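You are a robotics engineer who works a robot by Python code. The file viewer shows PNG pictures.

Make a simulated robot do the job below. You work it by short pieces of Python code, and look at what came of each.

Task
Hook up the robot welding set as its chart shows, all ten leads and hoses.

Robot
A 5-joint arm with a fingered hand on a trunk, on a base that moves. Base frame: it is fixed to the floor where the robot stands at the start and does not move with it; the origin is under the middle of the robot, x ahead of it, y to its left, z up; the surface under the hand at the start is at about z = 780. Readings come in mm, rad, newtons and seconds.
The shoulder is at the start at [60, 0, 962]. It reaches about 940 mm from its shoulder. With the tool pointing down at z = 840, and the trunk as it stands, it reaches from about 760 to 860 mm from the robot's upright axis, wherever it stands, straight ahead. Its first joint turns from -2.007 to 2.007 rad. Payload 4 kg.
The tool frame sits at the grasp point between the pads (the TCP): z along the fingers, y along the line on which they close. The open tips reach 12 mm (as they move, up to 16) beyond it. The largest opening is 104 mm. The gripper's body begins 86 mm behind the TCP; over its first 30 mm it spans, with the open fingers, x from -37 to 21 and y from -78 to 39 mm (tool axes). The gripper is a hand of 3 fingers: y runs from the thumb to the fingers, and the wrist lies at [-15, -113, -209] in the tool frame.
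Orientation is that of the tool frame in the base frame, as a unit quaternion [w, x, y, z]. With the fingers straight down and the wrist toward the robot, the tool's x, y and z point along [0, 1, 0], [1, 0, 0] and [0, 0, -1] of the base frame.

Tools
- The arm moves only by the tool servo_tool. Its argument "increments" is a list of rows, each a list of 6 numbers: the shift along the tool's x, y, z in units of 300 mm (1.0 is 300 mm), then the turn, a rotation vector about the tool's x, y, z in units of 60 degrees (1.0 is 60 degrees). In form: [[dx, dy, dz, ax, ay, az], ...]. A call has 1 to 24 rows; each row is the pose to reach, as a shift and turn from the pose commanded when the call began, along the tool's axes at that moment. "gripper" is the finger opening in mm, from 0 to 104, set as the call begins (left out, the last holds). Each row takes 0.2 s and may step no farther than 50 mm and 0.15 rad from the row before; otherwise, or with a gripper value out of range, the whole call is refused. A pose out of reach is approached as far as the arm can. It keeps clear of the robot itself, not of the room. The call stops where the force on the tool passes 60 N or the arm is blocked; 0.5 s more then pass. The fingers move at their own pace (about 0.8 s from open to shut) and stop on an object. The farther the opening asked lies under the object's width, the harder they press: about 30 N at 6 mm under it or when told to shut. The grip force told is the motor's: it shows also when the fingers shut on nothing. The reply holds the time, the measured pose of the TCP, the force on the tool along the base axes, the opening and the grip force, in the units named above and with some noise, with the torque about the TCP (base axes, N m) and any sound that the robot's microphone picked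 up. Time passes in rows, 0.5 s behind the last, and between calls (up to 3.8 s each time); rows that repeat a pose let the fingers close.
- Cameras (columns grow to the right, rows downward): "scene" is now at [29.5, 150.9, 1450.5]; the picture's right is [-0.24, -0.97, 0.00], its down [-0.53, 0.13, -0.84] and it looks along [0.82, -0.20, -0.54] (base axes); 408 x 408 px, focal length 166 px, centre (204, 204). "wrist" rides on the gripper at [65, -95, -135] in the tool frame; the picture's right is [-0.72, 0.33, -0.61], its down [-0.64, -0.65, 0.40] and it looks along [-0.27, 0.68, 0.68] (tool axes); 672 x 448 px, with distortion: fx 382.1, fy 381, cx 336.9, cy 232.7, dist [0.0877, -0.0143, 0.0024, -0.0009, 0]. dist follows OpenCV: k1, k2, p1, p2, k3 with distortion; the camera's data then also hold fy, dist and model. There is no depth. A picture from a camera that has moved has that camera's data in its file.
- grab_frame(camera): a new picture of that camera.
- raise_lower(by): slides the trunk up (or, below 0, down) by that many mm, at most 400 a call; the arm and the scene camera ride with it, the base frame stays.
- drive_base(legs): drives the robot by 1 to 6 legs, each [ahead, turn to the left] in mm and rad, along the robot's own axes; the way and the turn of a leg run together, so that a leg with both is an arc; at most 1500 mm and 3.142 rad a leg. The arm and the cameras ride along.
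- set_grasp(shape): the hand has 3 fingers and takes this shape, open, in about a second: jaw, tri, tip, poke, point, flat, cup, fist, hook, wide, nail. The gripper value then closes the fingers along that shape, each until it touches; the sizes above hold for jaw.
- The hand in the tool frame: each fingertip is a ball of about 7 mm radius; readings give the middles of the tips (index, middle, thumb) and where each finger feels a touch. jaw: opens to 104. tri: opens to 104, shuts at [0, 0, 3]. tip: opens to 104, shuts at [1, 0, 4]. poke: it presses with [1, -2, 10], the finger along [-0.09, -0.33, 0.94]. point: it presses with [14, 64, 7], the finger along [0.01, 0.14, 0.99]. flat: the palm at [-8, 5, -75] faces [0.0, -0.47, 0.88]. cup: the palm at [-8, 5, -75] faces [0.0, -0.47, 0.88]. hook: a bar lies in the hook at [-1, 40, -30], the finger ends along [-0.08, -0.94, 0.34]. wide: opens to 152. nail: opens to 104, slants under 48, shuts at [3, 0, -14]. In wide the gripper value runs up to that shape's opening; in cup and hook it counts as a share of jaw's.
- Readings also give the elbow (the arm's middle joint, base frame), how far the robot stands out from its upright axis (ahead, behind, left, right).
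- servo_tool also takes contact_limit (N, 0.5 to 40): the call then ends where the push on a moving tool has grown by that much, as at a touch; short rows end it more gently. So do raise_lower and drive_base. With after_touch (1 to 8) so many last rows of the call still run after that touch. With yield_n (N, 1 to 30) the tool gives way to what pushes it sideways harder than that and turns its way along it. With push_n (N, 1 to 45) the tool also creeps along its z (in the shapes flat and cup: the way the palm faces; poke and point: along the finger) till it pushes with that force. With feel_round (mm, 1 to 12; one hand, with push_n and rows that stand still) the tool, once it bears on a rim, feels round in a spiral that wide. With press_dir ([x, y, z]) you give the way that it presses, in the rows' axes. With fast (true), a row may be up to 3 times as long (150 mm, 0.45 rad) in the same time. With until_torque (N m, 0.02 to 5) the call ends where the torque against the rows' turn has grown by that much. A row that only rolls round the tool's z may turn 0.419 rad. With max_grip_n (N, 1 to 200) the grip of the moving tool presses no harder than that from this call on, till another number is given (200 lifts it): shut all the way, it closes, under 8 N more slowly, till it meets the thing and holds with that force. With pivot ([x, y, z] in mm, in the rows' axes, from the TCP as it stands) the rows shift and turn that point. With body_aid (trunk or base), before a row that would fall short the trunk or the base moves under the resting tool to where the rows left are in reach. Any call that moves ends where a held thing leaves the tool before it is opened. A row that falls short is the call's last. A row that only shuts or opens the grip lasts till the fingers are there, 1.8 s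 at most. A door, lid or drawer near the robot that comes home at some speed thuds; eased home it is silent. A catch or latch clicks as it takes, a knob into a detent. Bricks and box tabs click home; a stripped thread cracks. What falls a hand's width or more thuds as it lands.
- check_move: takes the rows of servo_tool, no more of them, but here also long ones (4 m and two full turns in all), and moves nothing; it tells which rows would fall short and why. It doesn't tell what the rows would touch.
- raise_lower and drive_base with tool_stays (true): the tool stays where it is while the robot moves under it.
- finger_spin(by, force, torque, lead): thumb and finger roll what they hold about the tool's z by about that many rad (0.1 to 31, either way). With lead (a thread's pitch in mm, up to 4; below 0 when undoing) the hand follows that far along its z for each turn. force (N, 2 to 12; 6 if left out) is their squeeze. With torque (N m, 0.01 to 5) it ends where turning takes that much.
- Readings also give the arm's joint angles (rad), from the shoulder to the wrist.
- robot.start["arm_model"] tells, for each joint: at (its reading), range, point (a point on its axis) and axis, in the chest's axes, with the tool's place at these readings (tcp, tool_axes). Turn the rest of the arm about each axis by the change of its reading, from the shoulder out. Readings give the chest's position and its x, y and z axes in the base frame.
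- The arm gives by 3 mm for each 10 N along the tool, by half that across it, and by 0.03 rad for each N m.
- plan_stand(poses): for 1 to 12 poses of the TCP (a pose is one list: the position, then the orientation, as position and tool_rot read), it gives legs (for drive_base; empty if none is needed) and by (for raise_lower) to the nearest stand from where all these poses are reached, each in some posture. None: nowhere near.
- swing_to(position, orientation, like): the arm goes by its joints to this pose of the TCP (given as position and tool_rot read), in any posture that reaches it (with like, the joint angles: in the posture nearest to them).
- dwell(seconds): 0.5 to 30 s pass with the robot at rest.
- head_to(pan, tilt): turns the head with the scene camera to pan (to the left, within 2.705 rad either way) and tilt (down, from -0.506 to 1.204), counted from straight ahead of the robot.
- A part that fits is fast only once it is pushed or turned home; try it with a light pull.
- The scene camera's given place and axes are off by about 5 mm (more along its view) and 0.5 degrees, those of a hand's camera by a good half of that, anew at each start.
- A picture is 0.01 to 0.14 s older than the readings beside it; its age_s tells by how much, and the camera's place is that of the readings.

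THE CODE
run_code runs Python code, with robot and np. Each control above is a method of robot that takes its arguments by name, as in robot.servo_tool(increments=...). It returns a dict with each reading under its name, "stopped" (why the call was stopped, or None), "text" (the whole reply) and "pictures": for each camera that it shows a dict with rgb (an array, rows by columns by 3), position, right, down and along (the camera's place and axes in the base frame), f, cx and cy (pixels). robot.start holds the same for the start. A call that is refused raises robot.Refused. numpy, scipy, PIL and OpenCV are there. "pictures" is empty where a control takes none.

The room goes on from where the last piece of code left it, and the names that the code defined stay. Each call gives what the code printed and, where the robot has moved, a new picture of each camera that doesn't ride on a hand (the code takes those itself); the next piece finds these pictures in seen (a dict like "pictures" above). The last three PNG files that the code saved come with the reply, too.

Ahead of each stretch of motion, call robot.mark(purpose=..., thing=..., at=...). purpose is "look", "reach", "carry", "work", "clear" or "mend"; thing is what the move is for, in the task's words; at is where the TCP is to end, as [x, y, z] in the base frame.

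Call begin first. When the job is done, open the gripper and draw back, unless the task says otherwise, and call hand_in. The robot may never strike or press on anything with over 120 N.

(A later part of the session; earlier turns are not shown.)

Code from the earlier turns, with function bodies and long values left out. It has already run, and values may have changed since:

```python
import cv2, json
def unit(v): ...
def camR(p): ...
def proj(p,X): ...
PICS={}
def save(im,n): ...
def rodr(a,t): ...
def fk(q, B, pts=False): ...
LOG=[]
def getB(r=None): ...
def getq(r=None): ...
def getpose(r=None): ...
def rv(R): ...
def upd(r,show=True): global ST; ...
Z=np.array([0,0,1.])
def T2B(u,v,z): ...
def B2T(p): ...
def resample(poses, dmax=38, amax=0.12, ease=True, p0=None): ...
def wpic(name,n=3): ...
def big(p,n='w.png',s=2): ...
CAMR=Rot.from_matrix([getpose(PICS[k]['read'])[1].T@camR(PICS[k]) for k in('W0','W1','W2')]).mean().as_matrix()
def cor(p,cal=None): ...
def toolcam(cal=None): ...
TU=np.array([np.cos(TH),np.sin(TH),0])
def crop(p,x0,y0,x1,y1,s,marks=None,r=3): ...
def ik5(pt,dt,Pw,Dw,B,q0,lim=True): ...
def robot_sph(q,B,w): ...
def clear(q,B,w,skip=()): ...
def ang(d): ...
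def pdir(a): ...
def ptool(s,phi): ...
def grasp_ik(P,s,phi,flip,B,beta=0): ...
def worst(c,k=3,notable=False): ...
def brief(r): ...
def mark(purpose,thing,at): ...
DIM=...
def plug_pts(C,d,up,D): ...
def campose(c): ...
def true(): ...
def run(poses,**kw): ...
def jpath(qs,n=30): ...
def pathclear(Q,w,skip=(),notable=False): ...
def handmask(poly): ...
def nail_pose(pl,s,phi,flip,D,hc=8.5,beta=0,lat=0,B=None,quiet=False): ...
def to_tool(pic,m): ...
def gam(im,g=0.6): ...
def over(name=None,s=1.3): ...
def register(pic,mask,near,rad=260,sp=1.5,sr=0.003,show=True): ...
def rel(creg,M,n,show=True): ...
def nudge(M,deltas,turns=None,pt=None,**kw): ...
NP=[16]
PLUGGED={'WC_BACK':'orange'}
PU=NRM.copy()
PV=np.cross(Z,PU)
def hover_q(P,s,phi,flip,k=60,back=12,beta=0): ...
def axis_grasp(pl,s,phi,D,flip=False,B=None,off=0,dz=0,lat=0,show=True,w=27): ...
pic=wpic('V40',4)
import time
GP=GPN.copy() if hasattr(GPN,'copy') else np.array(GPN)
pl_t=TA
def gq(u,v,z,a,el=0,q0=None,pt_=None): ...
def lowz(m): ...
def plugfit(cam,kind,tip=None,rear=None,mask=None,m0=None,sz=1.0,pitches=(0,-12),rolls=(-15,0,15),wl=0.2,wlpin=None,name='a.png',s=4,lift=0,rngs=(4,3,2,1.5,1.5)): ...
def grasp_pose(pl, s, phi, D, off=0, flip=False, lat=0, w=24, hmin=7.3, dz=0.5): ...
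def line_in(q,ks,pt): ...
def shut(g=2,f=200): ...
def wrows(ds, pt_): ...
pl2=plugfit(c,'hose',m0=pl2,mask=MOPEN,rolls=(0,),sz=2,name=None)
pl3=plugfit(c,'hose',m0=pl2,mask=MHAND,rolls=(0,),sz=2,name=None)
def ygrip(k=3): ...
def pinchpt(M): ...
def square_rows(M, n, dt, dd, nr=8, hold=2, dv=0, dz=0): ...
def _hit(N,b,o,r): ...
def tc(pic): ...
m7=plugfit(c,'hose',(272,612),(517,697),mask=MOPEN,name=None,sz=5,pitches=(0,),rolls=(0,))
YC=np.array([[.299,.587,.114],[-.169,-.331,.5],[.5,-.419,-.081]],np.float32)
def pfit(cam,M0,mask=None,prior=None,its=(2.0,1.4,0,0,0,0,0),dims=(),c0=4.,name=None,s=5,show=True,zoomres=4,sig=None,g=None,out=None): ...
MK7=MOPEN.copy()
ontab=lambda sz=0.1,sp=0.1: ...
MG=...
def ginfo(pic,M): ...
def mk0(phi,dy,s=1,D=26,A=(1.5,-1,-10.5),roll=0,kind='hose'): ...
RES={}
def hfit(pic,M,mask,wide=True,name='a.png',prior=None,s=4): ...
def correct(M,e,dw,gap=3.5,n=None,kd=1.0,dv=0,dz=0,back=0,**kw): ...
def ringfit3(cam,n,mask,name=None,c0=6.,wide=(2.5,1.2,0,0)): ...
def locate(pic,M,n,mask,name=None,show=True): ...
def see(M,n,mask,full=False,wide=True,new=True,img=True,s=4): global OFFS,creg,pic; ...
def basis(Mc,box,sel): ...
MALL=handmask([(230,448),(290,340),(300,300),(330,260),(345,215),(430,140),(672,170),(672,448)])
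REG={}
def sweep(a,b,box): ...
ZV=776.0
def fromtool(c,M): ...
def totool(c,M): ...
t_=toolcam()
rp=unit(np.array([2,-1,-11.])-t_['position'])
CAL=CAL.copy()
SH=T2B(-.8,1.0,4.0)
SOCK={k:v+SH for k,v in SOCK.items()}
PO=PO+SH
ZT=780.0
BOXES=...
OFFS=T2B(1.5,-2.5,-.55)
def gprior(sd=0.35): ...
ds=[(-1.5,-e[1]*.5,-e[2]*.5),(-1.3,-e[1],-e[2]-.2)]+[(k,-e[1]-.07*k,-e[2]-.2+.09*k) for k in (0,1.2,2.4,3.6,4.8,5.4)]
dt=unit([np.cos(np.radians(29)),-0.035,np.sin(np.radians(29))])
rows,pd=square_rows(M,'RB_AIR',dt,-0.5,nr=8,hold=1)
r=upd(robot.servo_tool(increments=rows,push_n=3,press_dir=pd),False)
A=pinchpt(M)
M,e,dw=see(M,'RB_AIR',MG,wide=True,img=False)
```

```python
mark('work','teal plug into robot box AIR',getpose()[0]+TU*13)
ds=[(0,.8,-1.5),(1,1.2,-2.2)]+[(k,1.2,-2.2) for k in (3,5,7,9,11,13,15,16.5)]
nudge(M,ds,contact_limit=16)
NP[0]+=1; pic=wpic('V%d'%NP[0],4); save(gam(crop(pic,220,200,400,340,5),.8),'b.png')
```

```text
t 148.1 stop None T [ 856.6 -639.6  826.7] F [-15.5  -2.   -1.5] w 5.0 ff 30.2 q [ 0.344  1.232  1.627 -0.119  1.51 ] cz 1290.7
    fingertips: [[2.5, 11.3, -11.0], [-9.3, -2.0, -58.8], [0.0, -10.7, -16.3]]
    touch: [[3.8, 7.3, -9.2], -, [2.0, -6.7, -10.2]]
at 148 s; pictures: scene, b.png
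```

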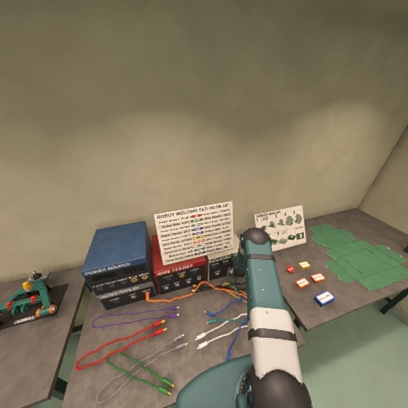

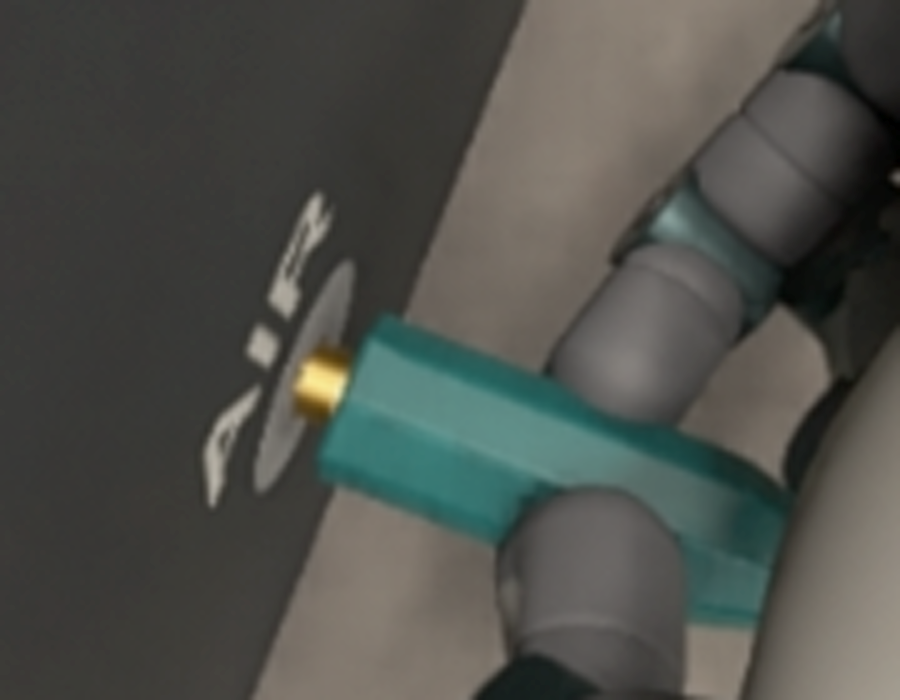

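```python
def seein(M,n,mask,new=True,img=True,keep=2.0,wide=True):
    global pic,creg,OFFS
    if new: NP[0]+=1; pic=wpic('V%d'%NP[0],4)
    M0=M
    for it in range(2):
        D=M[3]; body,pin=plug_pts(M[0]+M[1]*keep,M[1],M[2],dict(D,Dp=D['Dp']+3,Lp=D['Lp']+2)); mk_=mask.copy(); cv2.fillConvexPoly(mk_,cv2.convexHull(proj(toolcam(),pin).round().astype(np.int32)),0)
        M,cost=pfit(tc(pic),M,mk_,prior=gprior(),its=(3,2.5,2,1.4,1,0) if it==0 and wide else (0,)*6,name='a.png' if img else None,s=4,show=False)
    ginfo(pic,M); creg=locate(pic,M[:3]+(dict(M[3],Lp=keep),),n,mask); p,R,e=rel(creg,M,n,False); d=R@M[1]; f=p+R@M[0]-SOCK[n]; f=f-d*(f@PU)/(d@PU); A=p+R@pinchpt(M)-SOCK[n]
    print('   depth',e[0].round(1),'of',round(M[3]['Lp'],1),'axis at mouth',np.round([f@PV,f[2]],1),'dir',np.degrees([d@PV,d[2]]).round(1),'pinch off',np.round([A@PV,A[2]],1),worst(clear(getq(),getB(),14),1))
    return M,e,np.degrees([d@PV,d[2]])
M,e,dw=seein(mk0(36,.03,D=24.5,A=(.4,0,-11),roll=-8),'RB_AIR',MG,new=False)
```

```text
A [ -0.3   0.5 -10.1] tips [  1.2   0.3 -13.6] touch [ 2.9  0.3 -9.7] D 25.3 phi 23.9 yaw 7.0 tip [36.9 -2.6  6.4]
   cam offset [ 0.4 -0.9 -0.6] dr -0.09 res 4.8 ray [ 0.17 -0.04 -0.99]
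   depth 11.2 of 15.5 axis at mouth [ 0.1 -0.5] dir [-1.1  5.4] pinch off [ 0.7 -3.3] [('RB', 17.5, 54)]
at 148 s; pictures: a.png
```

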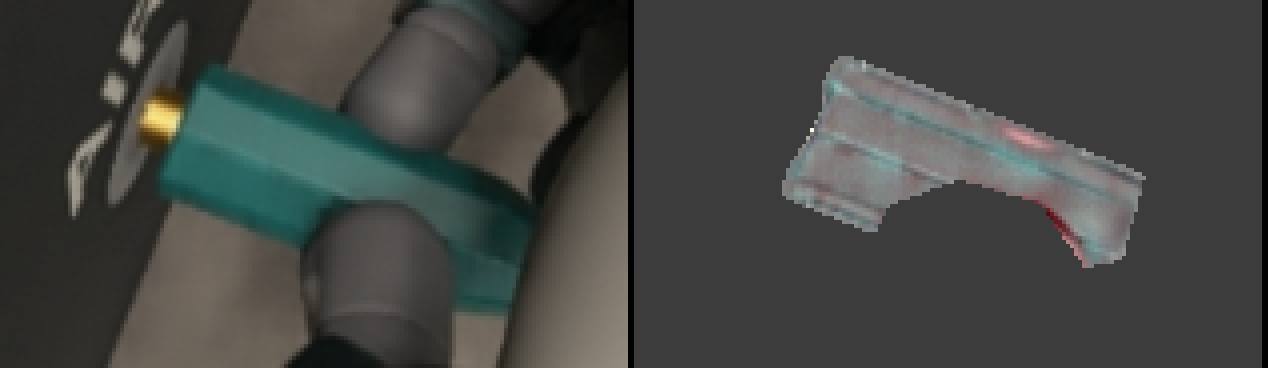

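```python
ds=[(0,0,1.5),(.5,.2,2.6),(2,.2,2.8),(3.5,.2,2.8),(5,.2,2.8),(6.5,.2,2.8)]
nudge(M,ds,contact_limit=10)
M,e,dw=seein(M,'RB_AIR',MG,keep=0)
```

```text
t 150.1 stop stopped in row 6: the force on the tool changed by as much as was asked; the commanded pose now lies on the row's line, as far along as the tool got T [ 860.3 -639.5  827.5] F [-5.8 -4.7 -3.7] w 6.0 ff 30.2 q [ 0.34   1.23   1.62  -0.106  1.518] cz 1289.0
    fingertips: [[2.5, 11.3, -11.0], [-9.3, -2.0, -58.8], [0.0, -10.7, -16.3]]
    touch: [[3.8, 8.1, -8.9], -, [1.5, -7.5, -10.1]]
    heard: snap
    stopped in row 6: the force on the tool changed by as much as was asked; the commanded pose now lies on the row's line, as far along as the tool got
   A [  0.1   0.4 -11.1] tips [  1.2   0.3 -13.6] touch [ 2.6  0.3 -9.5] D 25.1 phi 24.0 yaw 7.3 tip [37.1 -2.4  5.4]
no ring
   depth 16.5 of 15.5 axis at mouth [1.8 0.7] dir [-1.6  5. ] pinch off [ 2.5 -1.4] [('RB', 13.6, 54)]
at 150 s; pictures: scene, a.png
```

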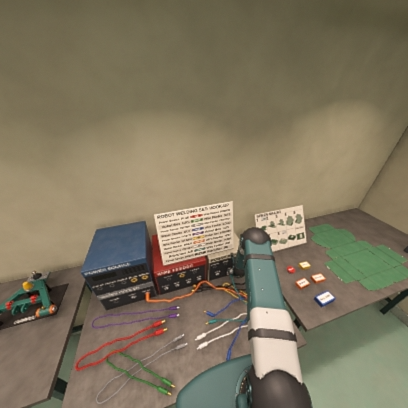

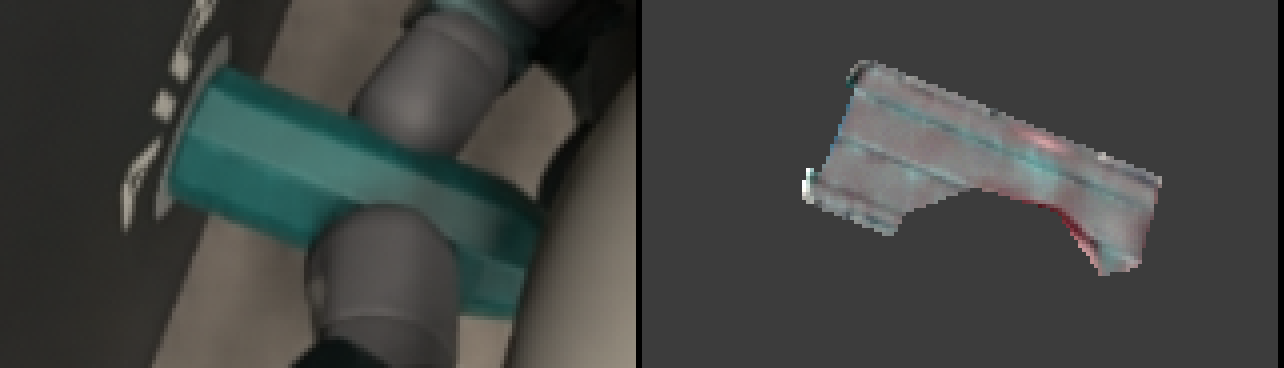

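```python
PLUGGED['RB_AIR']='teal'; over()
```

```text
at 150 s; pictures: o2.png
```

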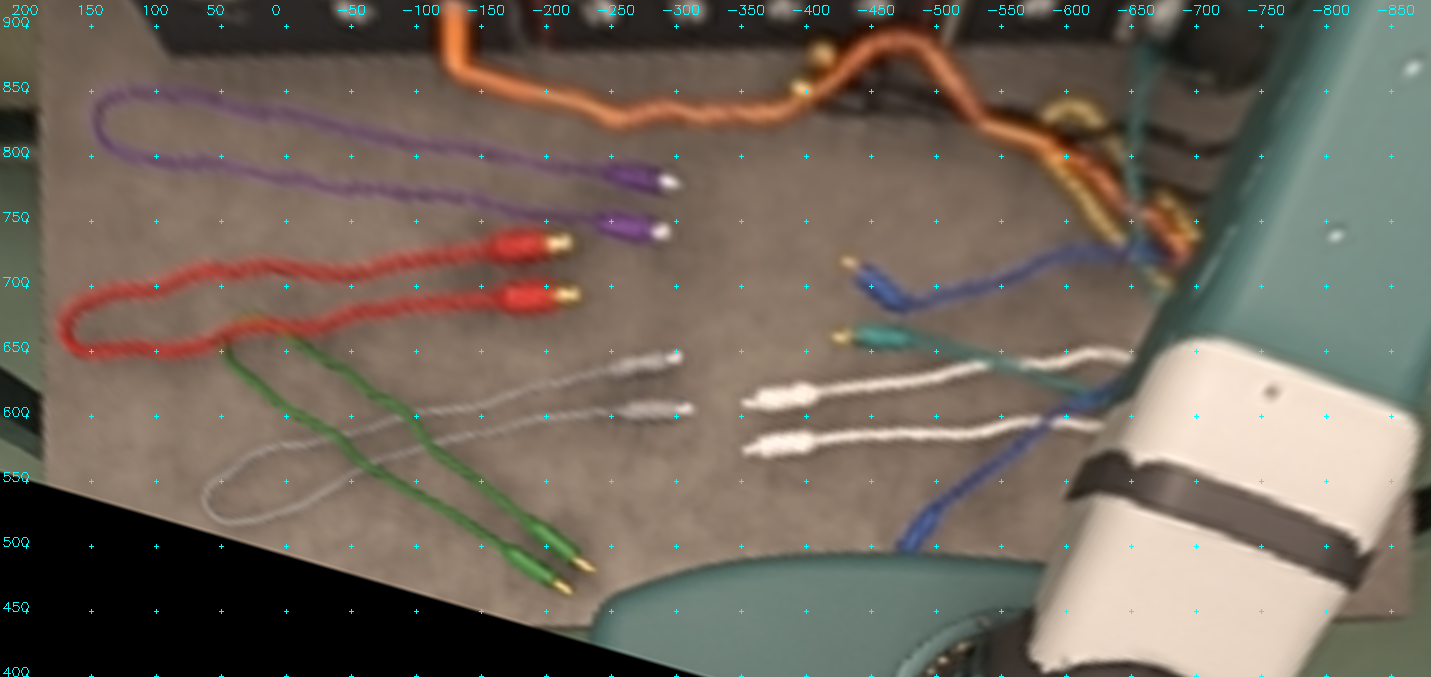

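```python
def guess(kind,u,v,a):
    D=DIM[kind]; d=pdir(a); return (T2B(u,v,ZT+D['W']/2)+d*20,d,Z,D)
def leave_to(M,thing,nxt,qh,vias=(),w=27,back=34,dmax=34,amax=.12,go=True):
    B=getB(); q=getq(); p0,R0=fk(q,B); out=-R0[:,2]; out=unit(out-PU*(out@PU)); t0=p0+R0@GP; d0=R0@M[1]; qs=[]
    for a,b in((11,2),(back,16)):
        q,e=ik5(GP,M[1],t0+out*a-PU*b,d0,B,q); qs.append(q)
    P_,Q=jpath(qs+list(vias)+[qh]); print('path',pathclear(Q[30:],w))
    if not go: return
    mark('clear',thing,fk(qs[-1],B)[0])
    r=upd(robot.servo_tool(increments=[[0]*6],gripper=w,max_grip_n=200),False); brief(r)
    P_,Q=jpath(qs+list(vias)+[qh]); mark('reach',nxt,fk(qh,B)[0])
    Pr=resample(P_[:61],14,.06,ease=False)+resample(P_[60:],dmax,amax); return run(Pr)
g=guess('hose',700,-458,50); P,qg=nail_pose(g,1,25,False,26); qh=hover_q(P,1,25,False,k=52,back=12)
qv=grasp_ik(T2B(735,-560,885),1,27,False,getB())[0]; qv[4]=1.05; qv[3]=-.65
leave_to(M,'teal plug','blue plug',qh,vias=[gq(750,-570,890,25)])
pw=wpic('H11'); big(pw)
```

```text
grasp e 0.0 off 5.5 q [ 0.048  1.435  2.118 -1.173  0.659]
path [('RB_AIR', 23.6, (0, 0)), ('table', 47.8, (0, 90)), ('RB', 54.0, (2, 0))]
t 153.0 stop None T [ 861.7 -640.5  827.5] F [-0.7 -0.7  0.8] w 27.8 ff 0.0 q [ 0.34   1.23   1.625 -0.12   1.511] cz 1290.0
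    mean force: [-0.23, -0.54, -0.01]
    fingertips: [[3.1, 20.7, -12.3], [-8.7, -4.0, -47.9], [1.6, -22.7, -15.2]]
    touch: [-, [-10.8, 3.0, -24.4], -]
t 157.6 stop None T [ 680.3 -492.3  824.8] F [ 0.7  0.  -0.2] w 27.8 ff 0.0 q [ 0.14   1.302  2.29  -1.213  0.658] cz 1290.0
    fingertips: [[3.1, 20.7, -12.3], [-9.8, -4.2, -47.7], [1.6, -22.7, -15.2]]
at 158 s; pictures: scene, w.png
```

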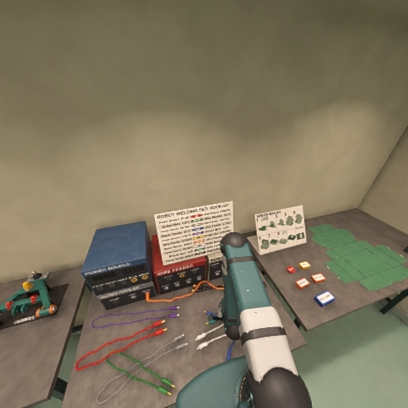

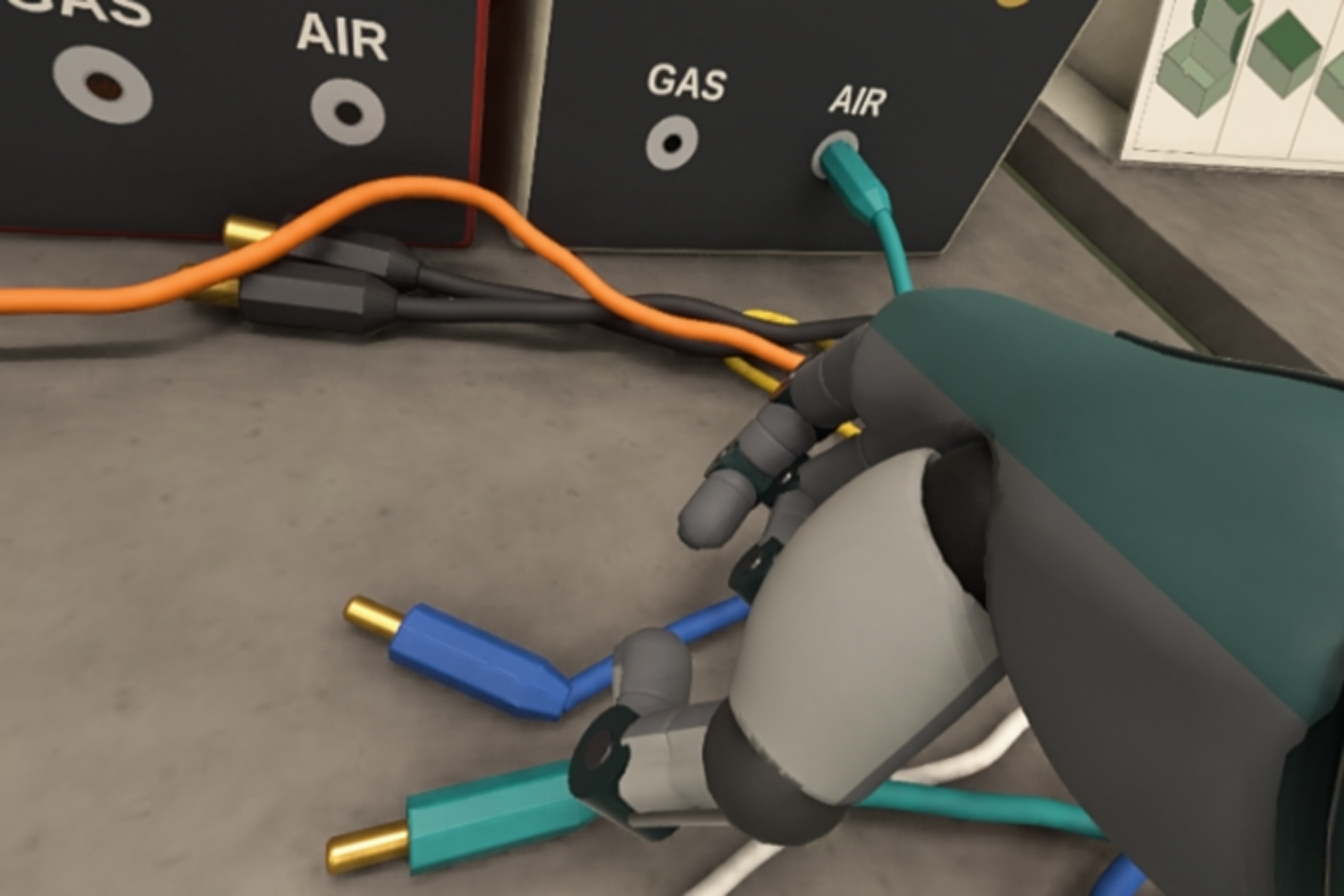

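```python
def tfit(pic,kind,tip=None,rear=None,m0=None,mask=None,name='a.png',pitches=(0,-12),sz=1.5,dims=(),s=3,cam=None,lift=0,rolls=(-15,0,15),wl=.2):
    c=cam or cor(pic); m=plugfit(c,kind,tip,rear,mask=mask,m0=m0,name=None,pitches=pitches,sz=sz,lift=lift,rolls=rolls,wl=wl)
    m,cost=pfit(c,m,mask,prior=lambda m:np.array([(lowz(m)-ZT-lift)/sz]),its=(1.4,1,0,0,0,0),name=name,s=s,show=False,dims=dims); G=m[0]-m[1]*20
    print('   mid',B2T(G).round(1),'low',round(lowz(m)-ZT,1),'ang',round(ang(m[1]),1),'pitch',round(np.degrees(np.arcsin(m[1][2])),1),'cost',round(cost,2)); return m
def gap_to(q,w,m):
    S=robot_sph(q,getB(),w); D=m[3]; s=np.r_[np.linspace(-D['L']-D['Lt']+3,-4,12),np.linspace(2,D['Lp']-2,4)]; rr=np.where(s>0,D['Dp']/2,np.interp(s,[-D['L']-D['Lt'],-D['L']],[D['Wr']/2,D['W']/2]))
    d=np.linalg.norm(S[:,None,:3]-(m[0]+s[:,None]*m[1])[None],axis=2)-S[:,3:4]-rr; i=np.unravel_index(d.argmin(),d.shape); return round(float(d.min()),1),int(i[0])
MO=handmask([(282,400),(284,370),(305,350),(303,325),(320,310),(345,315),(350,345),(365,335),(362,295),(336,275),(336,250),(395,170),(440,142),(672,170),(672,448),(400,448)])
pl=tfit(pw,'hose',(348,607),(570,703),mask=MO); nb=tfit(pw,'hose',(328,858),(690,765),mask=MO,name='b.png',pitches=(0,))
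for D in (27,20,12,4):
    q=grasp_pose(pl,1,27,D,off=0,w=21,hmin=8); print('    teal gap',gap_to(q,21,nb))
```

```text
plug mid [ 694.4 -455.3  787.8] low 0.1 ang 50.3 pitch -1.1 roll -1 err 0.16 scores [276, 276, 276, 276, 276, 275]
   mid [ 694.4 -455.4  787.6] low 0.2 ang 50.9 pitch 0.1 cost 0.39
plug mid [ 655.3 -470.3  789.3] low 0.3 ang 89.0 pitch 5.6 roll -1 err 0.17 scores [141, 16, -25]
   mid [ 655.2 -470.3  789.3] low 1.7 ang 87.1 pitch -0.8 cost 0.43
phi 27 e 0.0 q [ 0.05  1.42  2.13 -1.12  0.77] ytilt -4.6 tips [[704.0, -472.0, 787.0], [676.0, -450.0, 792.0]] [('table', 0.5, 0), ('WF', 154.1, 6)]
   raised 2.3
    teal gap (-1.2, 26)
phi 27 e 0.0 q [ 0.03  1.41  2.13 -1.08  0.79] ytilt -5.9 tips [[709.0, -466.0, 787.0], [680.0, -445.0, 793.0]] [('table', 0.5, 0), ('WF', 149.2, 6)]
   raised 2.6
    teal gap (1.5, 27)
phi 27 e 0.0 q [ 0.02  1.39  2.12 -1.04  0.81] ytilt -7.3 tips [[714.0, -460.0, 787.0], [686.0, -438.0, 793.0]] [('table', 0.5, 0), ('WF', 143.8, 6)]
   raised 3.0
    teal gap (6.2, 27)
phi 27 e 0.0 q [-0.    1.38  2.1  -1.    0.83] ytilt -8.5 tips [[719.0, -454.0, 787.0], [691.0, -432.0, 794.0]] [('table', 0.5, 0), ('WF', 138.4, 6)]
   raised 3.4
    teal gap (12.6, 27)
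at 158 s; pictures: a.png, b.png
```

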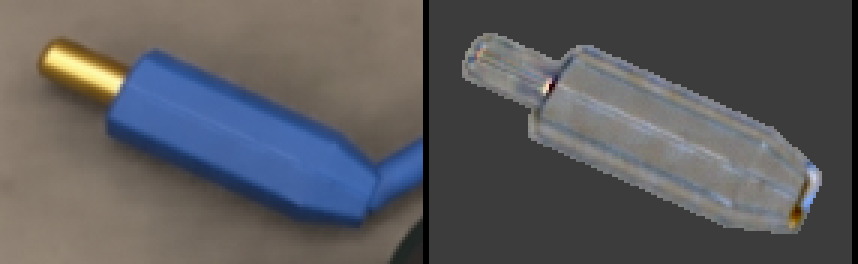

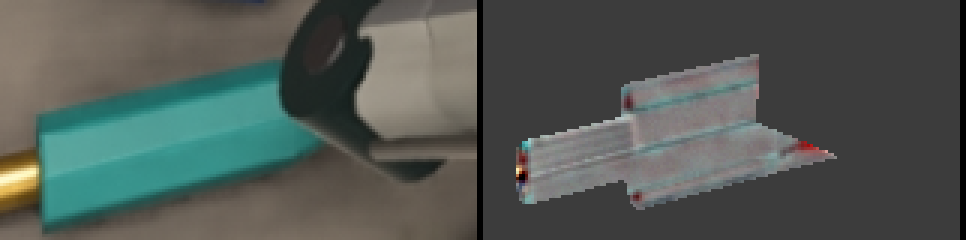

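```python
nb=tfit(pw,'hose',m0=guess('hose',656,-455,89),mask=MO,name=None)
B=getB(); q0_,P=axis_grasp(pl,1,25,26,off=0,w=23,lat=-1); p,R=fk(q0_,B); zt=(p+R@np.array([2,-19.5,-15]))[2]; up=ZT+13.5-zt; rt=unit(np.cross(pl[1],Z)); pt=ptool(1,25)[0]
def shifted(q,d,pt_):
    p,R=fk(q,getB()); return ik5(GP,pt_,p+R@GP+d,R@pt_,getB(),q)[0]
qa=shifted(q0_,Z*up,pt); qb=shifted(q0_,Z*(up-.5)+rt*12,pt); qc=shifted(q0_,Z*(up-2)+rt*19,pt)
print(up,[gap_to(q,23,nb) for q in (qa,qb,qc)])
mark('reach','blue plug',fk(qc,B)[0])
P_,Q=jpath(line_in(qa,(16,),pt)+[qa]); P2=[fk(q,B) for q in np.vstack([np.linspace(qa,qb,10),np.linspace(qb,qc,10)])]
run(resample(P_,9,.05,ease=False)+resample(P2,4,.05),gripper=23,contact_limit=3.5)
pw=wpic('H12'); save(crop(pw,200,220,420,448,4),'b.png')
```

```text
plug mid [ 655.8 -454.7  789.9] low 2.0 ang 87.1 pitch -2.0 roll 0 err 0.22 scores [320, 320, 105]
   mid [ 655.7 -454.8  789.6] low 1.6 ang 86.8 pitch -2.1 cost 0.58
phi 25 e 0.0 q [ 0.05  1.39  2.12 -1.03  0.76] ytilt -7.3 tips [[706.0, -472.0, 784.0], [677.0, -449.0, 790.0]] [('table', -2.7, 0), ('WF', 150.9, 6)]
2.7371534620071998 [(-2.5, 27), (0.9, 27), (3.9, 27)]
t 160.8 stop stopped in row 9: the force on the tool changed by as much as was asked; the commanded pose now lies on the row's line, as far along as the tool got T [ 695.6 -455.2  779.7] F [ 0.2 -0.1  0.7] w 23.4 ff 0.0 q [ 0.045  1.375  2.14  -1.033  0.761] cz 1290.0
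    fingertips: [[2.6, 18.8, -13.9], [-9.8, -4.2, -47.7], [3.1, -18.1, -14.9]]
    touch: [-, -, [-3.1, -39.6, -12.3]]
    stopped in row 9: the force on the tool changed by as much as was asked; the commanded pose now lies on the row's line, as far along as the tool got
at 161 s; pictures: scene, b.png
```

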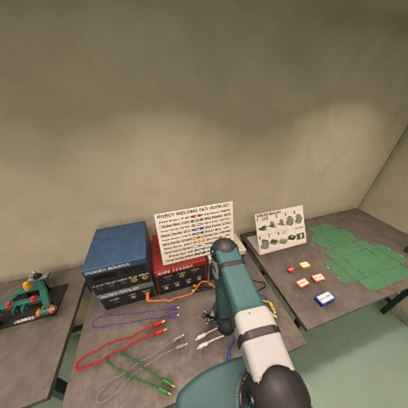

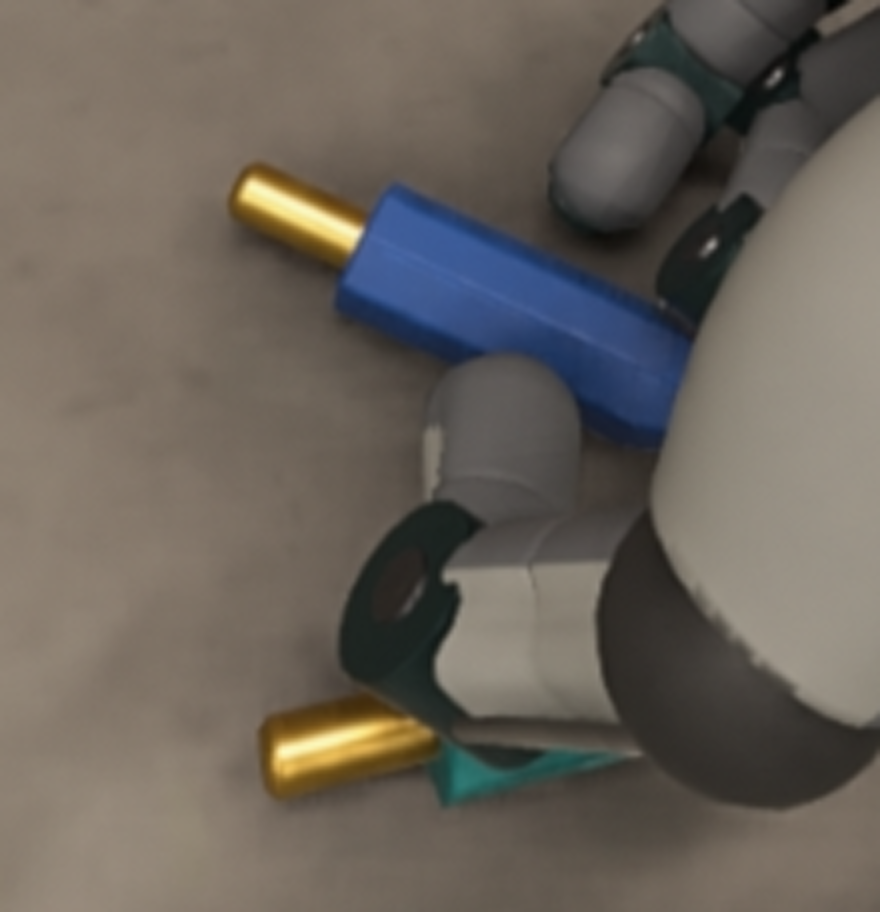

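```python
ds=[rt*2+Z*1,rt*6+Z*1,rt*11+Z*.3,rt*16-Z*1,rt*19-Z*2.2]
r=upd(robot.servo_tool(increments=wrows(ds,pt),contact_limit=5),False); brief(r)
pw=wpic('H13'); save(crop(pw,200,220,420,448,4),'b.png')
def rel_plug(pic,m):
    Mt=to_tool(pic,m); ginfo(pic,Mt); return Mt
pl=tfit(pw,'hose',m0=(pl[0]+rt*13,)+pl[1:],mask=MO,name='a.png'); rel_plug(pw,pl)
```

```text
t 162.4 stop None T [ 710.8 -468.3  780. ] F [-0.4  1.4  1.5] w 23.4 ff 0.1 q [ 0.07   1.382  2.101 -1.037  0.728] cz 1290.0
    fingertips: [[2.6, 18.8, -13.9], [-9.8, -4.2, -47.7], [1.5, -20.1, -15.5]]
    touch: [-, -, [0.3, -14.4, -11.5]]
plug mid [ 701.5 -463.7  793.4] low 0.1 ang 40.7 pitch -16.5 roll -20 err 0.54 scores [25, 24, 21]
   mid [ 703.1 -464.6  791.5] low -1.2 ang 40.8 pitch -15.0 cost 1.02
   A [  2.2  -9.1 -12.2] tips [  2.   -0.7 -14.7] touch [0. 0. 0.] D 19.9 phi 38.7 yaw 13.9 tip [28.9 -2.1  9.9]
at 162 s; pictures: scene, b.png, a.png
```

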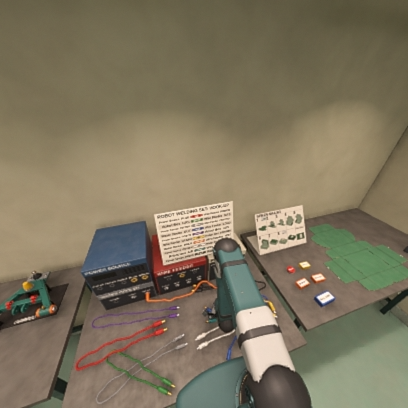

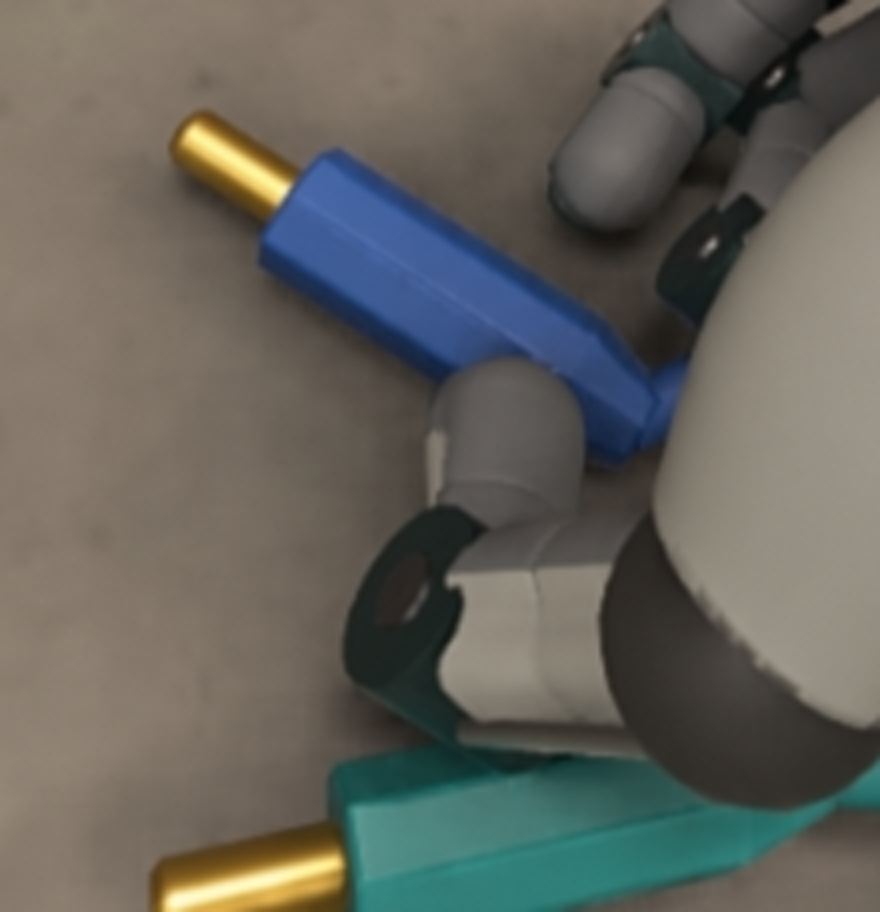

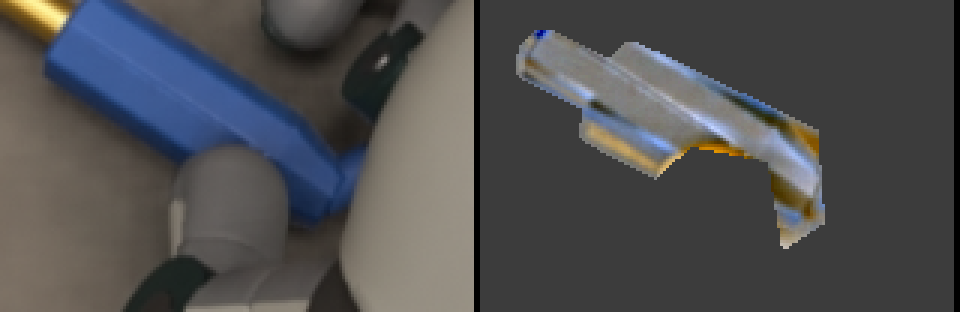

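```python
pl=tfit(pw,'hose',(493,508),(720,658),mask=MO,name=None); rel_plug(pw,pl)
print(ang(campose(pw)[1]@ptool(1,25)[0]))
for phi,off in ((25,15),(30,10),(35,6),(40,3)):
    q=grasp_pose(pl,1,phi,27,off=off,w=23,hmin=8); print('    teal gap',gap_to(q,23,nb),'own',gap_to(q,23,pl))
```

```text
plug mid [ 714.3 -457.9  788.3] low 0.5 ang 41.3 pitch -1.1 roll -4 err 0.22 scores [287, 287, 287, 287, 105, 83]
   mid [ 714.6 -458.1  787.7] low 0.0 ang 42.2 pitch 0.7 cost 0.39
   A [ 0.4 -5.9 -8.9] tips [  2.   -0.7 -14.7] touch [0. 0. 0.] D 32.5 phi 23.5 yaw 11.4 tip [43.8  1.6 10.2]
51.27953208242913
phi 25 e 0.0 q [ 0.04  1.47  2.08 -1.24  0.62] ytilt 4.6 tips [[726.0, -473.0, 789.0], [693.0, -453.0, 788.0]] [('table', -0.6, 24), ('WF', 134.2, 6)]
   raised 0.9
    teal gap (1.1, 29) own (1.8, 24)
phi 30 e 0.0 q [ 0.05  1.49  2.07 -1.28  0.74] ytilt 3.1 tips [[725.0, -474.0, 788.0], [694.0, -452.0, 788.0]] [('table', -0.5, 24), ('WF', 137.3, 6)]
   raised 0.5
    teal gap (1.5, 29) own (0.3, 14)
phi 35 e 0.0 q [ 0.05  1.53  2.06 -1.35  0.84] ytilt 2.6 tips [[724.0, -475.0, 788.0], [695.0, -451.0, 788.0]] [('table', -0.4, 24), ('WF', 140.7, 6)]
   raised 0.5
    teal gap (1.3, 29) own (-1.4, 14)
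phi 40 e 0.0 q [ 0.05  1.57  2.04 -1.43  0.92] ytilt 3.0 tips [[723.0, -476.0, 788.0], [696.0, -450.0, 788.0]] [('table', -0.5, 24), ('WF', 143.2, 2)]
   raised 0.6
    teal gap (0.6, 29) own (-2.8, 14)
at 162 s; pictures: none, as the robot has not moved
```

```python
qg=grasp_pose(pl,1,37,29.5,off=3.5,w=22,hmin=7.5,dz=0,lat=-.5); pt=ptool(1,37)[0]; B=getB()
qa=shifted(qg,Z*4,pt); qb=shifted(qg,-Z*1.2,pt); P_,Q=jpath([qa,qb]); print([gap_to(q,22,nb)[0] for q in Q[::8]],[gap_to(q,22,pl)[0] for q in Q[::8]])
mark('reach','blue plug',fk(qg,B)[0])
r=run(resample(P_,3,.04),contact_limit=3.5); print('left',B2T(fk(qg,B)[0]-true()[0]).round(1))
pw=wpic('H14'); pl=tfit(pw,'hose',m0=pl,mask=MO,name=None,rolls=(0,)); Mt=rel_plug(pw,pl)
```

```text
phi 37 e 0.0 q [ 0.06  1.53  2.06 -1.35  0.9 ] ytilt 0.9 tips [[722.0, -477.0, 787.0], [694.0, -452.0, 788.0]] [('table', -0.4, 24), ('RB', 144.0, 6)]
   raised 0.1
[8.7, 13.2, 16.2, 17.5, 16.8, 14.1, 8.8, 1.8] [-2.6, -1.8, -0.3, 1.0, 1.6, 1.4, 1.2, 0.6]
t 165.8 stop stopped in row 14: the force on the tool changed by as much as was asked; the commanded pose now lies on the row's line, as far along as the tool got T [ 712.  -460.6  777.2] F [-0.3  0.5  2.5] w 23.5 ff 0.0 q [ 0.058  1.532  2.066 -1.358  0.892] cz 1290.0
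    fingertips: [[2.6, 18.8, -13.9], [-9.8, -4.2, -47.7], [1.5, -20.1, -15.5]]
    stopped in row 14: the force on the tool changed by as much as was asked; the commanded pose now lies on the row's line, as far along as the tool got
left [ 0.8 -0.6 -1.8]
plug mid [ 715.7 -457.4  789.8] low -0.1 ang 46.8 pitch 7.3 roll -13 err 0.42 scores [0]
   mid [ 718.3 -458.1  786. ] low -1.9 ang 40.2 pitch -0.4 cost 0.92
   A [ -0.5   1.8 -11.8] tips [  2.   -0.7 -14.7] touch [0. 0. 0.] D 33.1 phi 37.9 yaw 8.3 tip [37.6  6.6 18.1]
at 166 s; pictures: scene
```

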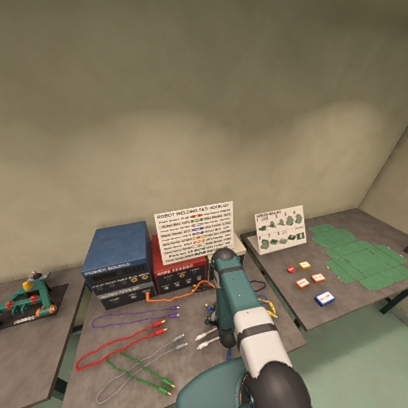

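```python
save(crop(pw,200,220,420,448,4),'b.png')
def autofit(pic,M,mask,prior=None,dys=(-6,0,6),dxs=(-5,0,5),yaws=(-8,0,8),name='a.png',cam=None,wl=.2,top=3):
    # coarse search in the picture plane, then the pixel fit
    c=cam or tc(pic); C,d,u,D=M; G=C-d*20; vz=unit(G-c['position']); vy=unit(np.cross(vz,d)); out=[]; lab=cv2.GaussianBlur(c['rgb'].astype(np.float32)@YC.T,(0,0),1.)
    for yw in np.arange(yaws[0]*2,yaws[-1]*2+1,4):
        Rr=rodr(vz,np.radians(yw))
        for a in np.arange(dxs[0]*2,dxs[-1]*2+1,2.):
            for b in np.arange(dys[0]*1.5,dys[-1]*1.5+1,1.5):
                m=(G+d*a+vy*b+Rr@d*20,Rr@d,Rr@u,D); out.append((quick(lab,c,m,mask),m))
    out.sort(key=lambda x:-x[0]); res=[]
    for sc,m in out[:top]:
        m,cost=pfit(c,m,mask,prior=prior,its=(2.5,2,1.4,1,0,0),show=False); res.append((cost,m))
    res.sort(key=lambda x:x[0]); m,cost=pfit(c,res[0][1],mask,prior=prior,its=(0,)*5,show=False,name=name,s=3); print('   costs',[round(r[0],2) for r in res],round(cost,2)); return m
def quick(lab,c,m,mask):
    C,d,u,D=m; vz=unit(C-c['position']); vy=unit(np.cross(vz,d)); R_=D['W']/2*1.04; Rp=D['Dp']/2; s=np.linspace(-D['L']+2,-2,10); sp=np.linspace(3,D['Lp']-2,4); t=np.array([-.8,-.6,.6,.8])*R_; sc=0
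    A=[];Bq=[]
    for sg in (-1,1):
        A+=[C+s[:,None]*d+vy*sg*(R_-1.3),C+sp[:,None]*d+vy*sg*(Rp-1.2)]; Bq+=[C+s[:,None]*d+vy*sg*(R_+1.3),C+sp[:,None]*d+vy*sg*(Rp+1.2)]
    A+=[C-d*2+t[:,None]*vy,C+d*(D['Lp']-1.5)+t[:,None]*vy*.3]; Bq+=[C+d*2+t[:,None]*vy,C+d*(D['Lp']+2)+t[:,None]*vy*.3]
    ua=np.clip(proj(c,np.vstack(A)).round().astype(int),0,[671,447]); ub=np.clip(proj(c,np.vstack(Bq)).round().astype(int),0,[671,447]); ok=1 if mask is None else mask[ua[:,1],ua[:,0]]*mask[ub[:,1],ub[:,0]]
    return (np.tanh(np.linalg.norm((lab[ua[:,1],ua[:,0]]-lab[ub[:,1],ub[:,0]])*[.35,1,1],axis=1)/22)*ok).sum()
def tab(pic,m,mask,sz=1.5,name='a.png',lift=0):
    c=cor(pic); m=autofit(pic,m,mask,prior=lambda m:np.array([(lowz(m)-ZT-lift)/sz]),cam=c,name=name); G=m[0]-m[1]*20
    print('   mid',B2T(G).round(1),'low',round(lowz(m)-ZT,1),'ang',round(ang(m[1]),1),'pitch',round(np.degrees(np.arcsin(m[1][2])),1)); return m
t0=time.time(); pl=tab(pw,pl,MO); Mt=rel_plug(pw,pl); print(time.time()-t0)
```

```text
costs [np.float64(0.37), np.float64(0.54), np.float64(0.56)] 0.35
   mid [ 717.4 -459.6  791.8] low -0.1 ang 27.7 pitch 16.5
   A [  1.3  -0.  -13.3] tips [  2.   -0.7 -14.7] touch [0. 0. 0.] D 31.9 phi 19.6 yaw 19.6 tip [43.6 14.4  2.6]
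6.185855388641357
at 166 s; pictures: b.png, a.png
```

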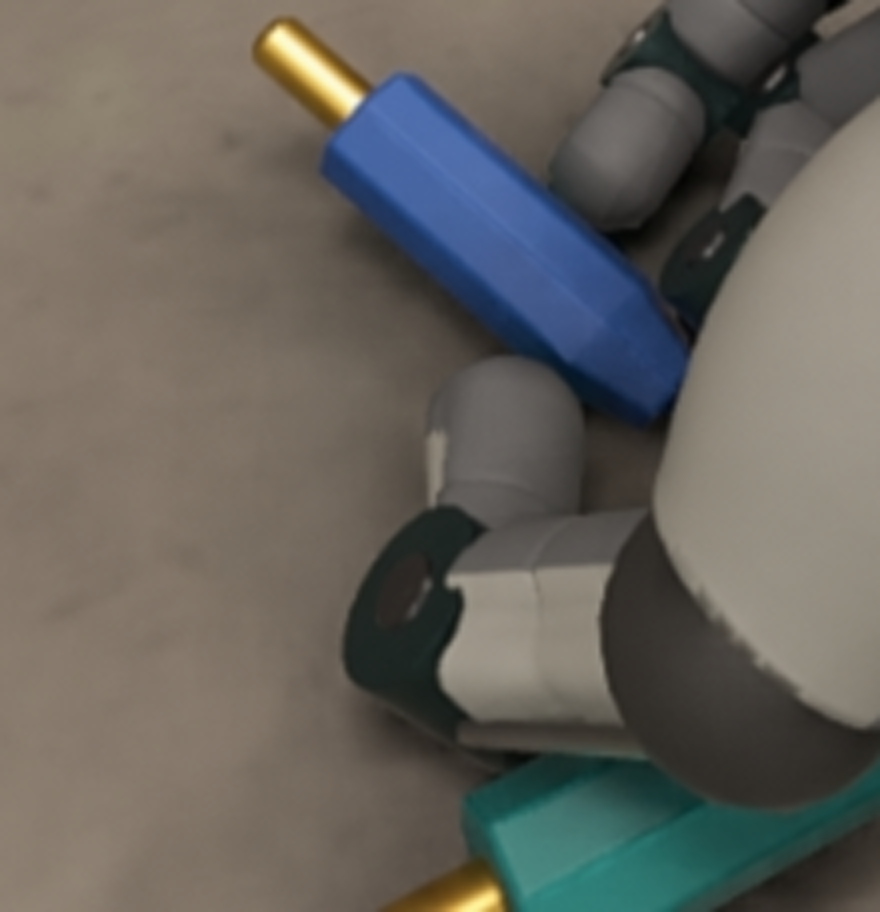

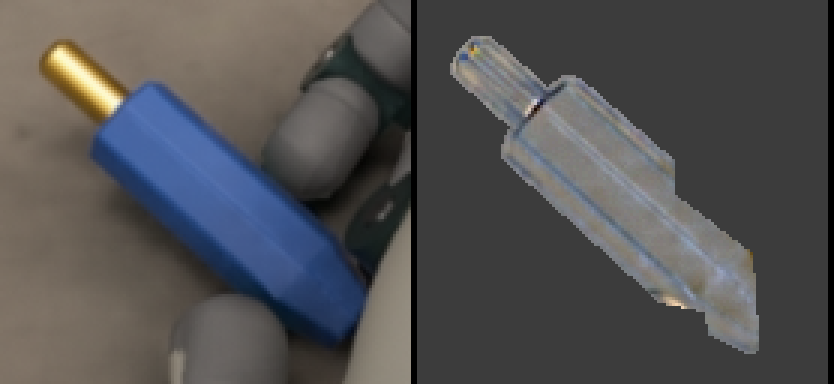

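```python
B=getB(); tail=pl[0]-pl[1]*47; tail[2]=ZT; IT=np.array([2.6,18.8,-13.9])
def idxq(a,s_,l,h,phi):
    d=pdir(a); P=tail+d*s_+np.cross(d,Z)*l+Z*h; q,e=ik5(IT,ptool(1,phi)[1],P,Z,B,getq()); return q
p0,R0=fk(getq(),B); o=p0+R0@IT-tail; print(o@pdir(28),o@np.cross(pdir(28),Z),o[2])
qs=[idxq(28,20,19,15,35),idxq(28,39,17,15.5,27),idxq(42,41,13.3,15,26),idxq(57,41,13.3,15,26),idxq(57,30,17,16,26),idxq(57,18,18.5,15,26)]
P_,Q=jpath(qs); print([gap_to(q,23,nb)[0] for q in Q[::20]])
mark('mend','blue plug',fk(qs[-1],B)[0])
run(resample(P_,6,.05))
pw=wpic('H15'); pl=tab(pw,(tail+pdir(55)*47+Z*7.3,pdir(55),Z,DIM['hose']),MO,name=None); Mt=rel_plug(pw,pl); save(crop(pw,200,220,420,448,3),'b.png')
```

```text
19.827355380680007 19.19589837910797 9.943724324126606
[1.2, 3.0, 7.9, 12.9, 15.9, 15.7, 14.0, 10.2, 7.2, 1.8]
t 169.3 stop None T [ 706.3 -454.7  778.5] F [-0.4  0.4  0.8] w 23.6 ff 0.2 q [ 0.035  1.428  2.115 -1.171  0.681] cz 1290.0
    fingertips: [[2.6, 18.8, -13.9], [-8.7, -4.2, -47.4], [1.5, -20.1, -15.5]]
   costs [np.float64(0.41), np.float64(0.51), np.float64(0.55)] 0.39
   mid [ 713.3 -447.9  788.1] low 0.5 ang 66.2 pitch 0.6
   A [ 0.6  4.9 -9.3] tips [  2.   -0.7 -14.7] touch [0. 0. 0.] D 33.3 phi 24.9 yaw -8.3 tip [44.  -4.2 11.3]
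at 169 s; pictures: scene, b.png
```

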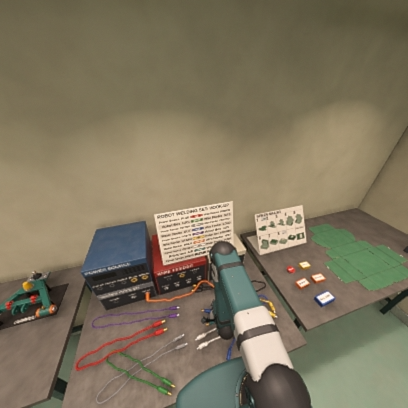

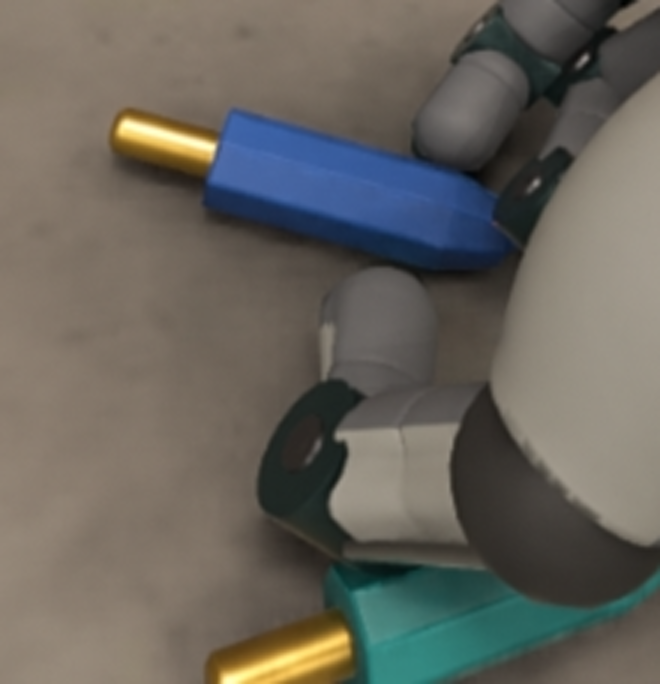

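```python
def level_grasp(pl,s,phi,D,flip=False,lat=0,h=8.0,B=None,show=True,w=23):
    C,d,_,Dm=pl; B=getB() if B is None else B; P=C-d*D+lat*unit(np.cross(Z,d)); P[2]=max(P[2]+.3,ZT+h); q,e,an=grasp_ik(P,s,phi,flip,B)
    if show: print('phi',phi,'e',round(e,1),'off',round((an-ang(d)+180)%360-180,1),'q',q.round(2),'own',gap_to(q,w,pl),worst(clear(q,B,w),2,True))
    return q
qg=level_grasp(pl,1,20,27); pt=ptool(1,20)[0]
P_,Q=jpath([shifted(qg,Z*4,pt),shifted(qg,-Z*1.5,pt)])
mark('reach','blue plug',fk(qg,getB())[0])
r=run(resample(P_,3.5,.05),contact_limit=3.5); print('left',B2T(fk(qg,getB())[0]-true()[0]).round(1))
pw=wpic('H16'); pl=tab(pw,pl,MO,name=None); Mt=rel_plug(pw,pl)
A=Mt[0]-Mt[1]*((Mt[0]-GP)@Mt[1]); okg=abs(A[1])<4 and A[2]<-10.5 and abs(Mt[1][1])<.14 and 22<(Mt[0]-GP)@Mt[1]<31
if okg:
    shut(); NP[0]+=1; pw=wpic('G%d'%NP[0],4); M=hfit(pw,Mt,MG)
else: save(crop(pw,200,220,420,448,3),'b.png')
```

```text
phi 20 e 0.0 off -4.3 q [ 0.02  1.39  2.09 -1.06  0.54] own (2.2, 14) [('WF', 128.0, 6), ('RB', 131.7, 6)]
t 171.3 stop stopped in row 7: the force on the tool changed by as much as was asked; the commanded pose now lies on the row's line, as far along as the tool got T [ 714.3 -452.7  774.7] F [ 0.2 -1.1  2.8] w 23.6 ff 0.2 q [ 0.021  1.395  2.086 -1.058  0.545] cz 1290.0
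    fingertips: [[2.6, 18.8, -13.9], [-8.9, -4.7, -47.3], [1.5, -20.1, -15.5]]
    touch: [-, [-10.1, 2.3, -24.7], -]
    stopped in row 7: the force on the tool changed by as much as was asked; the commanded pose now lies on the row's line, as far along as the tool got
left [-0.8 -0.1 -0.6]
   costs [np.float64(0.44), np.float64(0.45), np.float64(0.45)] 0.44
   mid [ 713.4 -447.2  790. ] low 1.1 ang 66.7 pitch 4.8
   A [  1.9  -1.5 -14.5] tips [  2.   -0.7 -14.7] touch [0. 0. 0.] D 27.9 phi 15.2 yaw -2.7 tip [43.6 -5.2 -3.2]
t 172.9 stop None T [ 713.5 -452.2  773.9] F [ 0.3  1.3 -0.1] w 8.5 ff 30.1 q [ 0.021  1.396  2.084 -1.059  0.546] cz 1290.0
    mean force: [0.13, -0.46, 1.17]
    fingertips: [[3.1, 9.6, -14.0], [-9.3, -4.5, -54.0], [1.4, -13.4, -16.4]]
    touch: [[3.6, 5.8, -14.6], -, [3.4, -8.0, -16.4]]
pfit x [-0.14 -0.04  0.55  0.59 -0.75  0.31] last [-0.05  0.29  0.16] sd [0.49 0.73 0.53] cost 0.51
   A [  2.4  -1.2 -15.5] tips [  2.2  -1.9 -15.2] touch [  3.5  -1.1 -15.5] D 27.8 phi 12.8 yaw -0.6 tip [44.4 -5.7 -5.9]
at 173 s; pictures: scene, a.png
```

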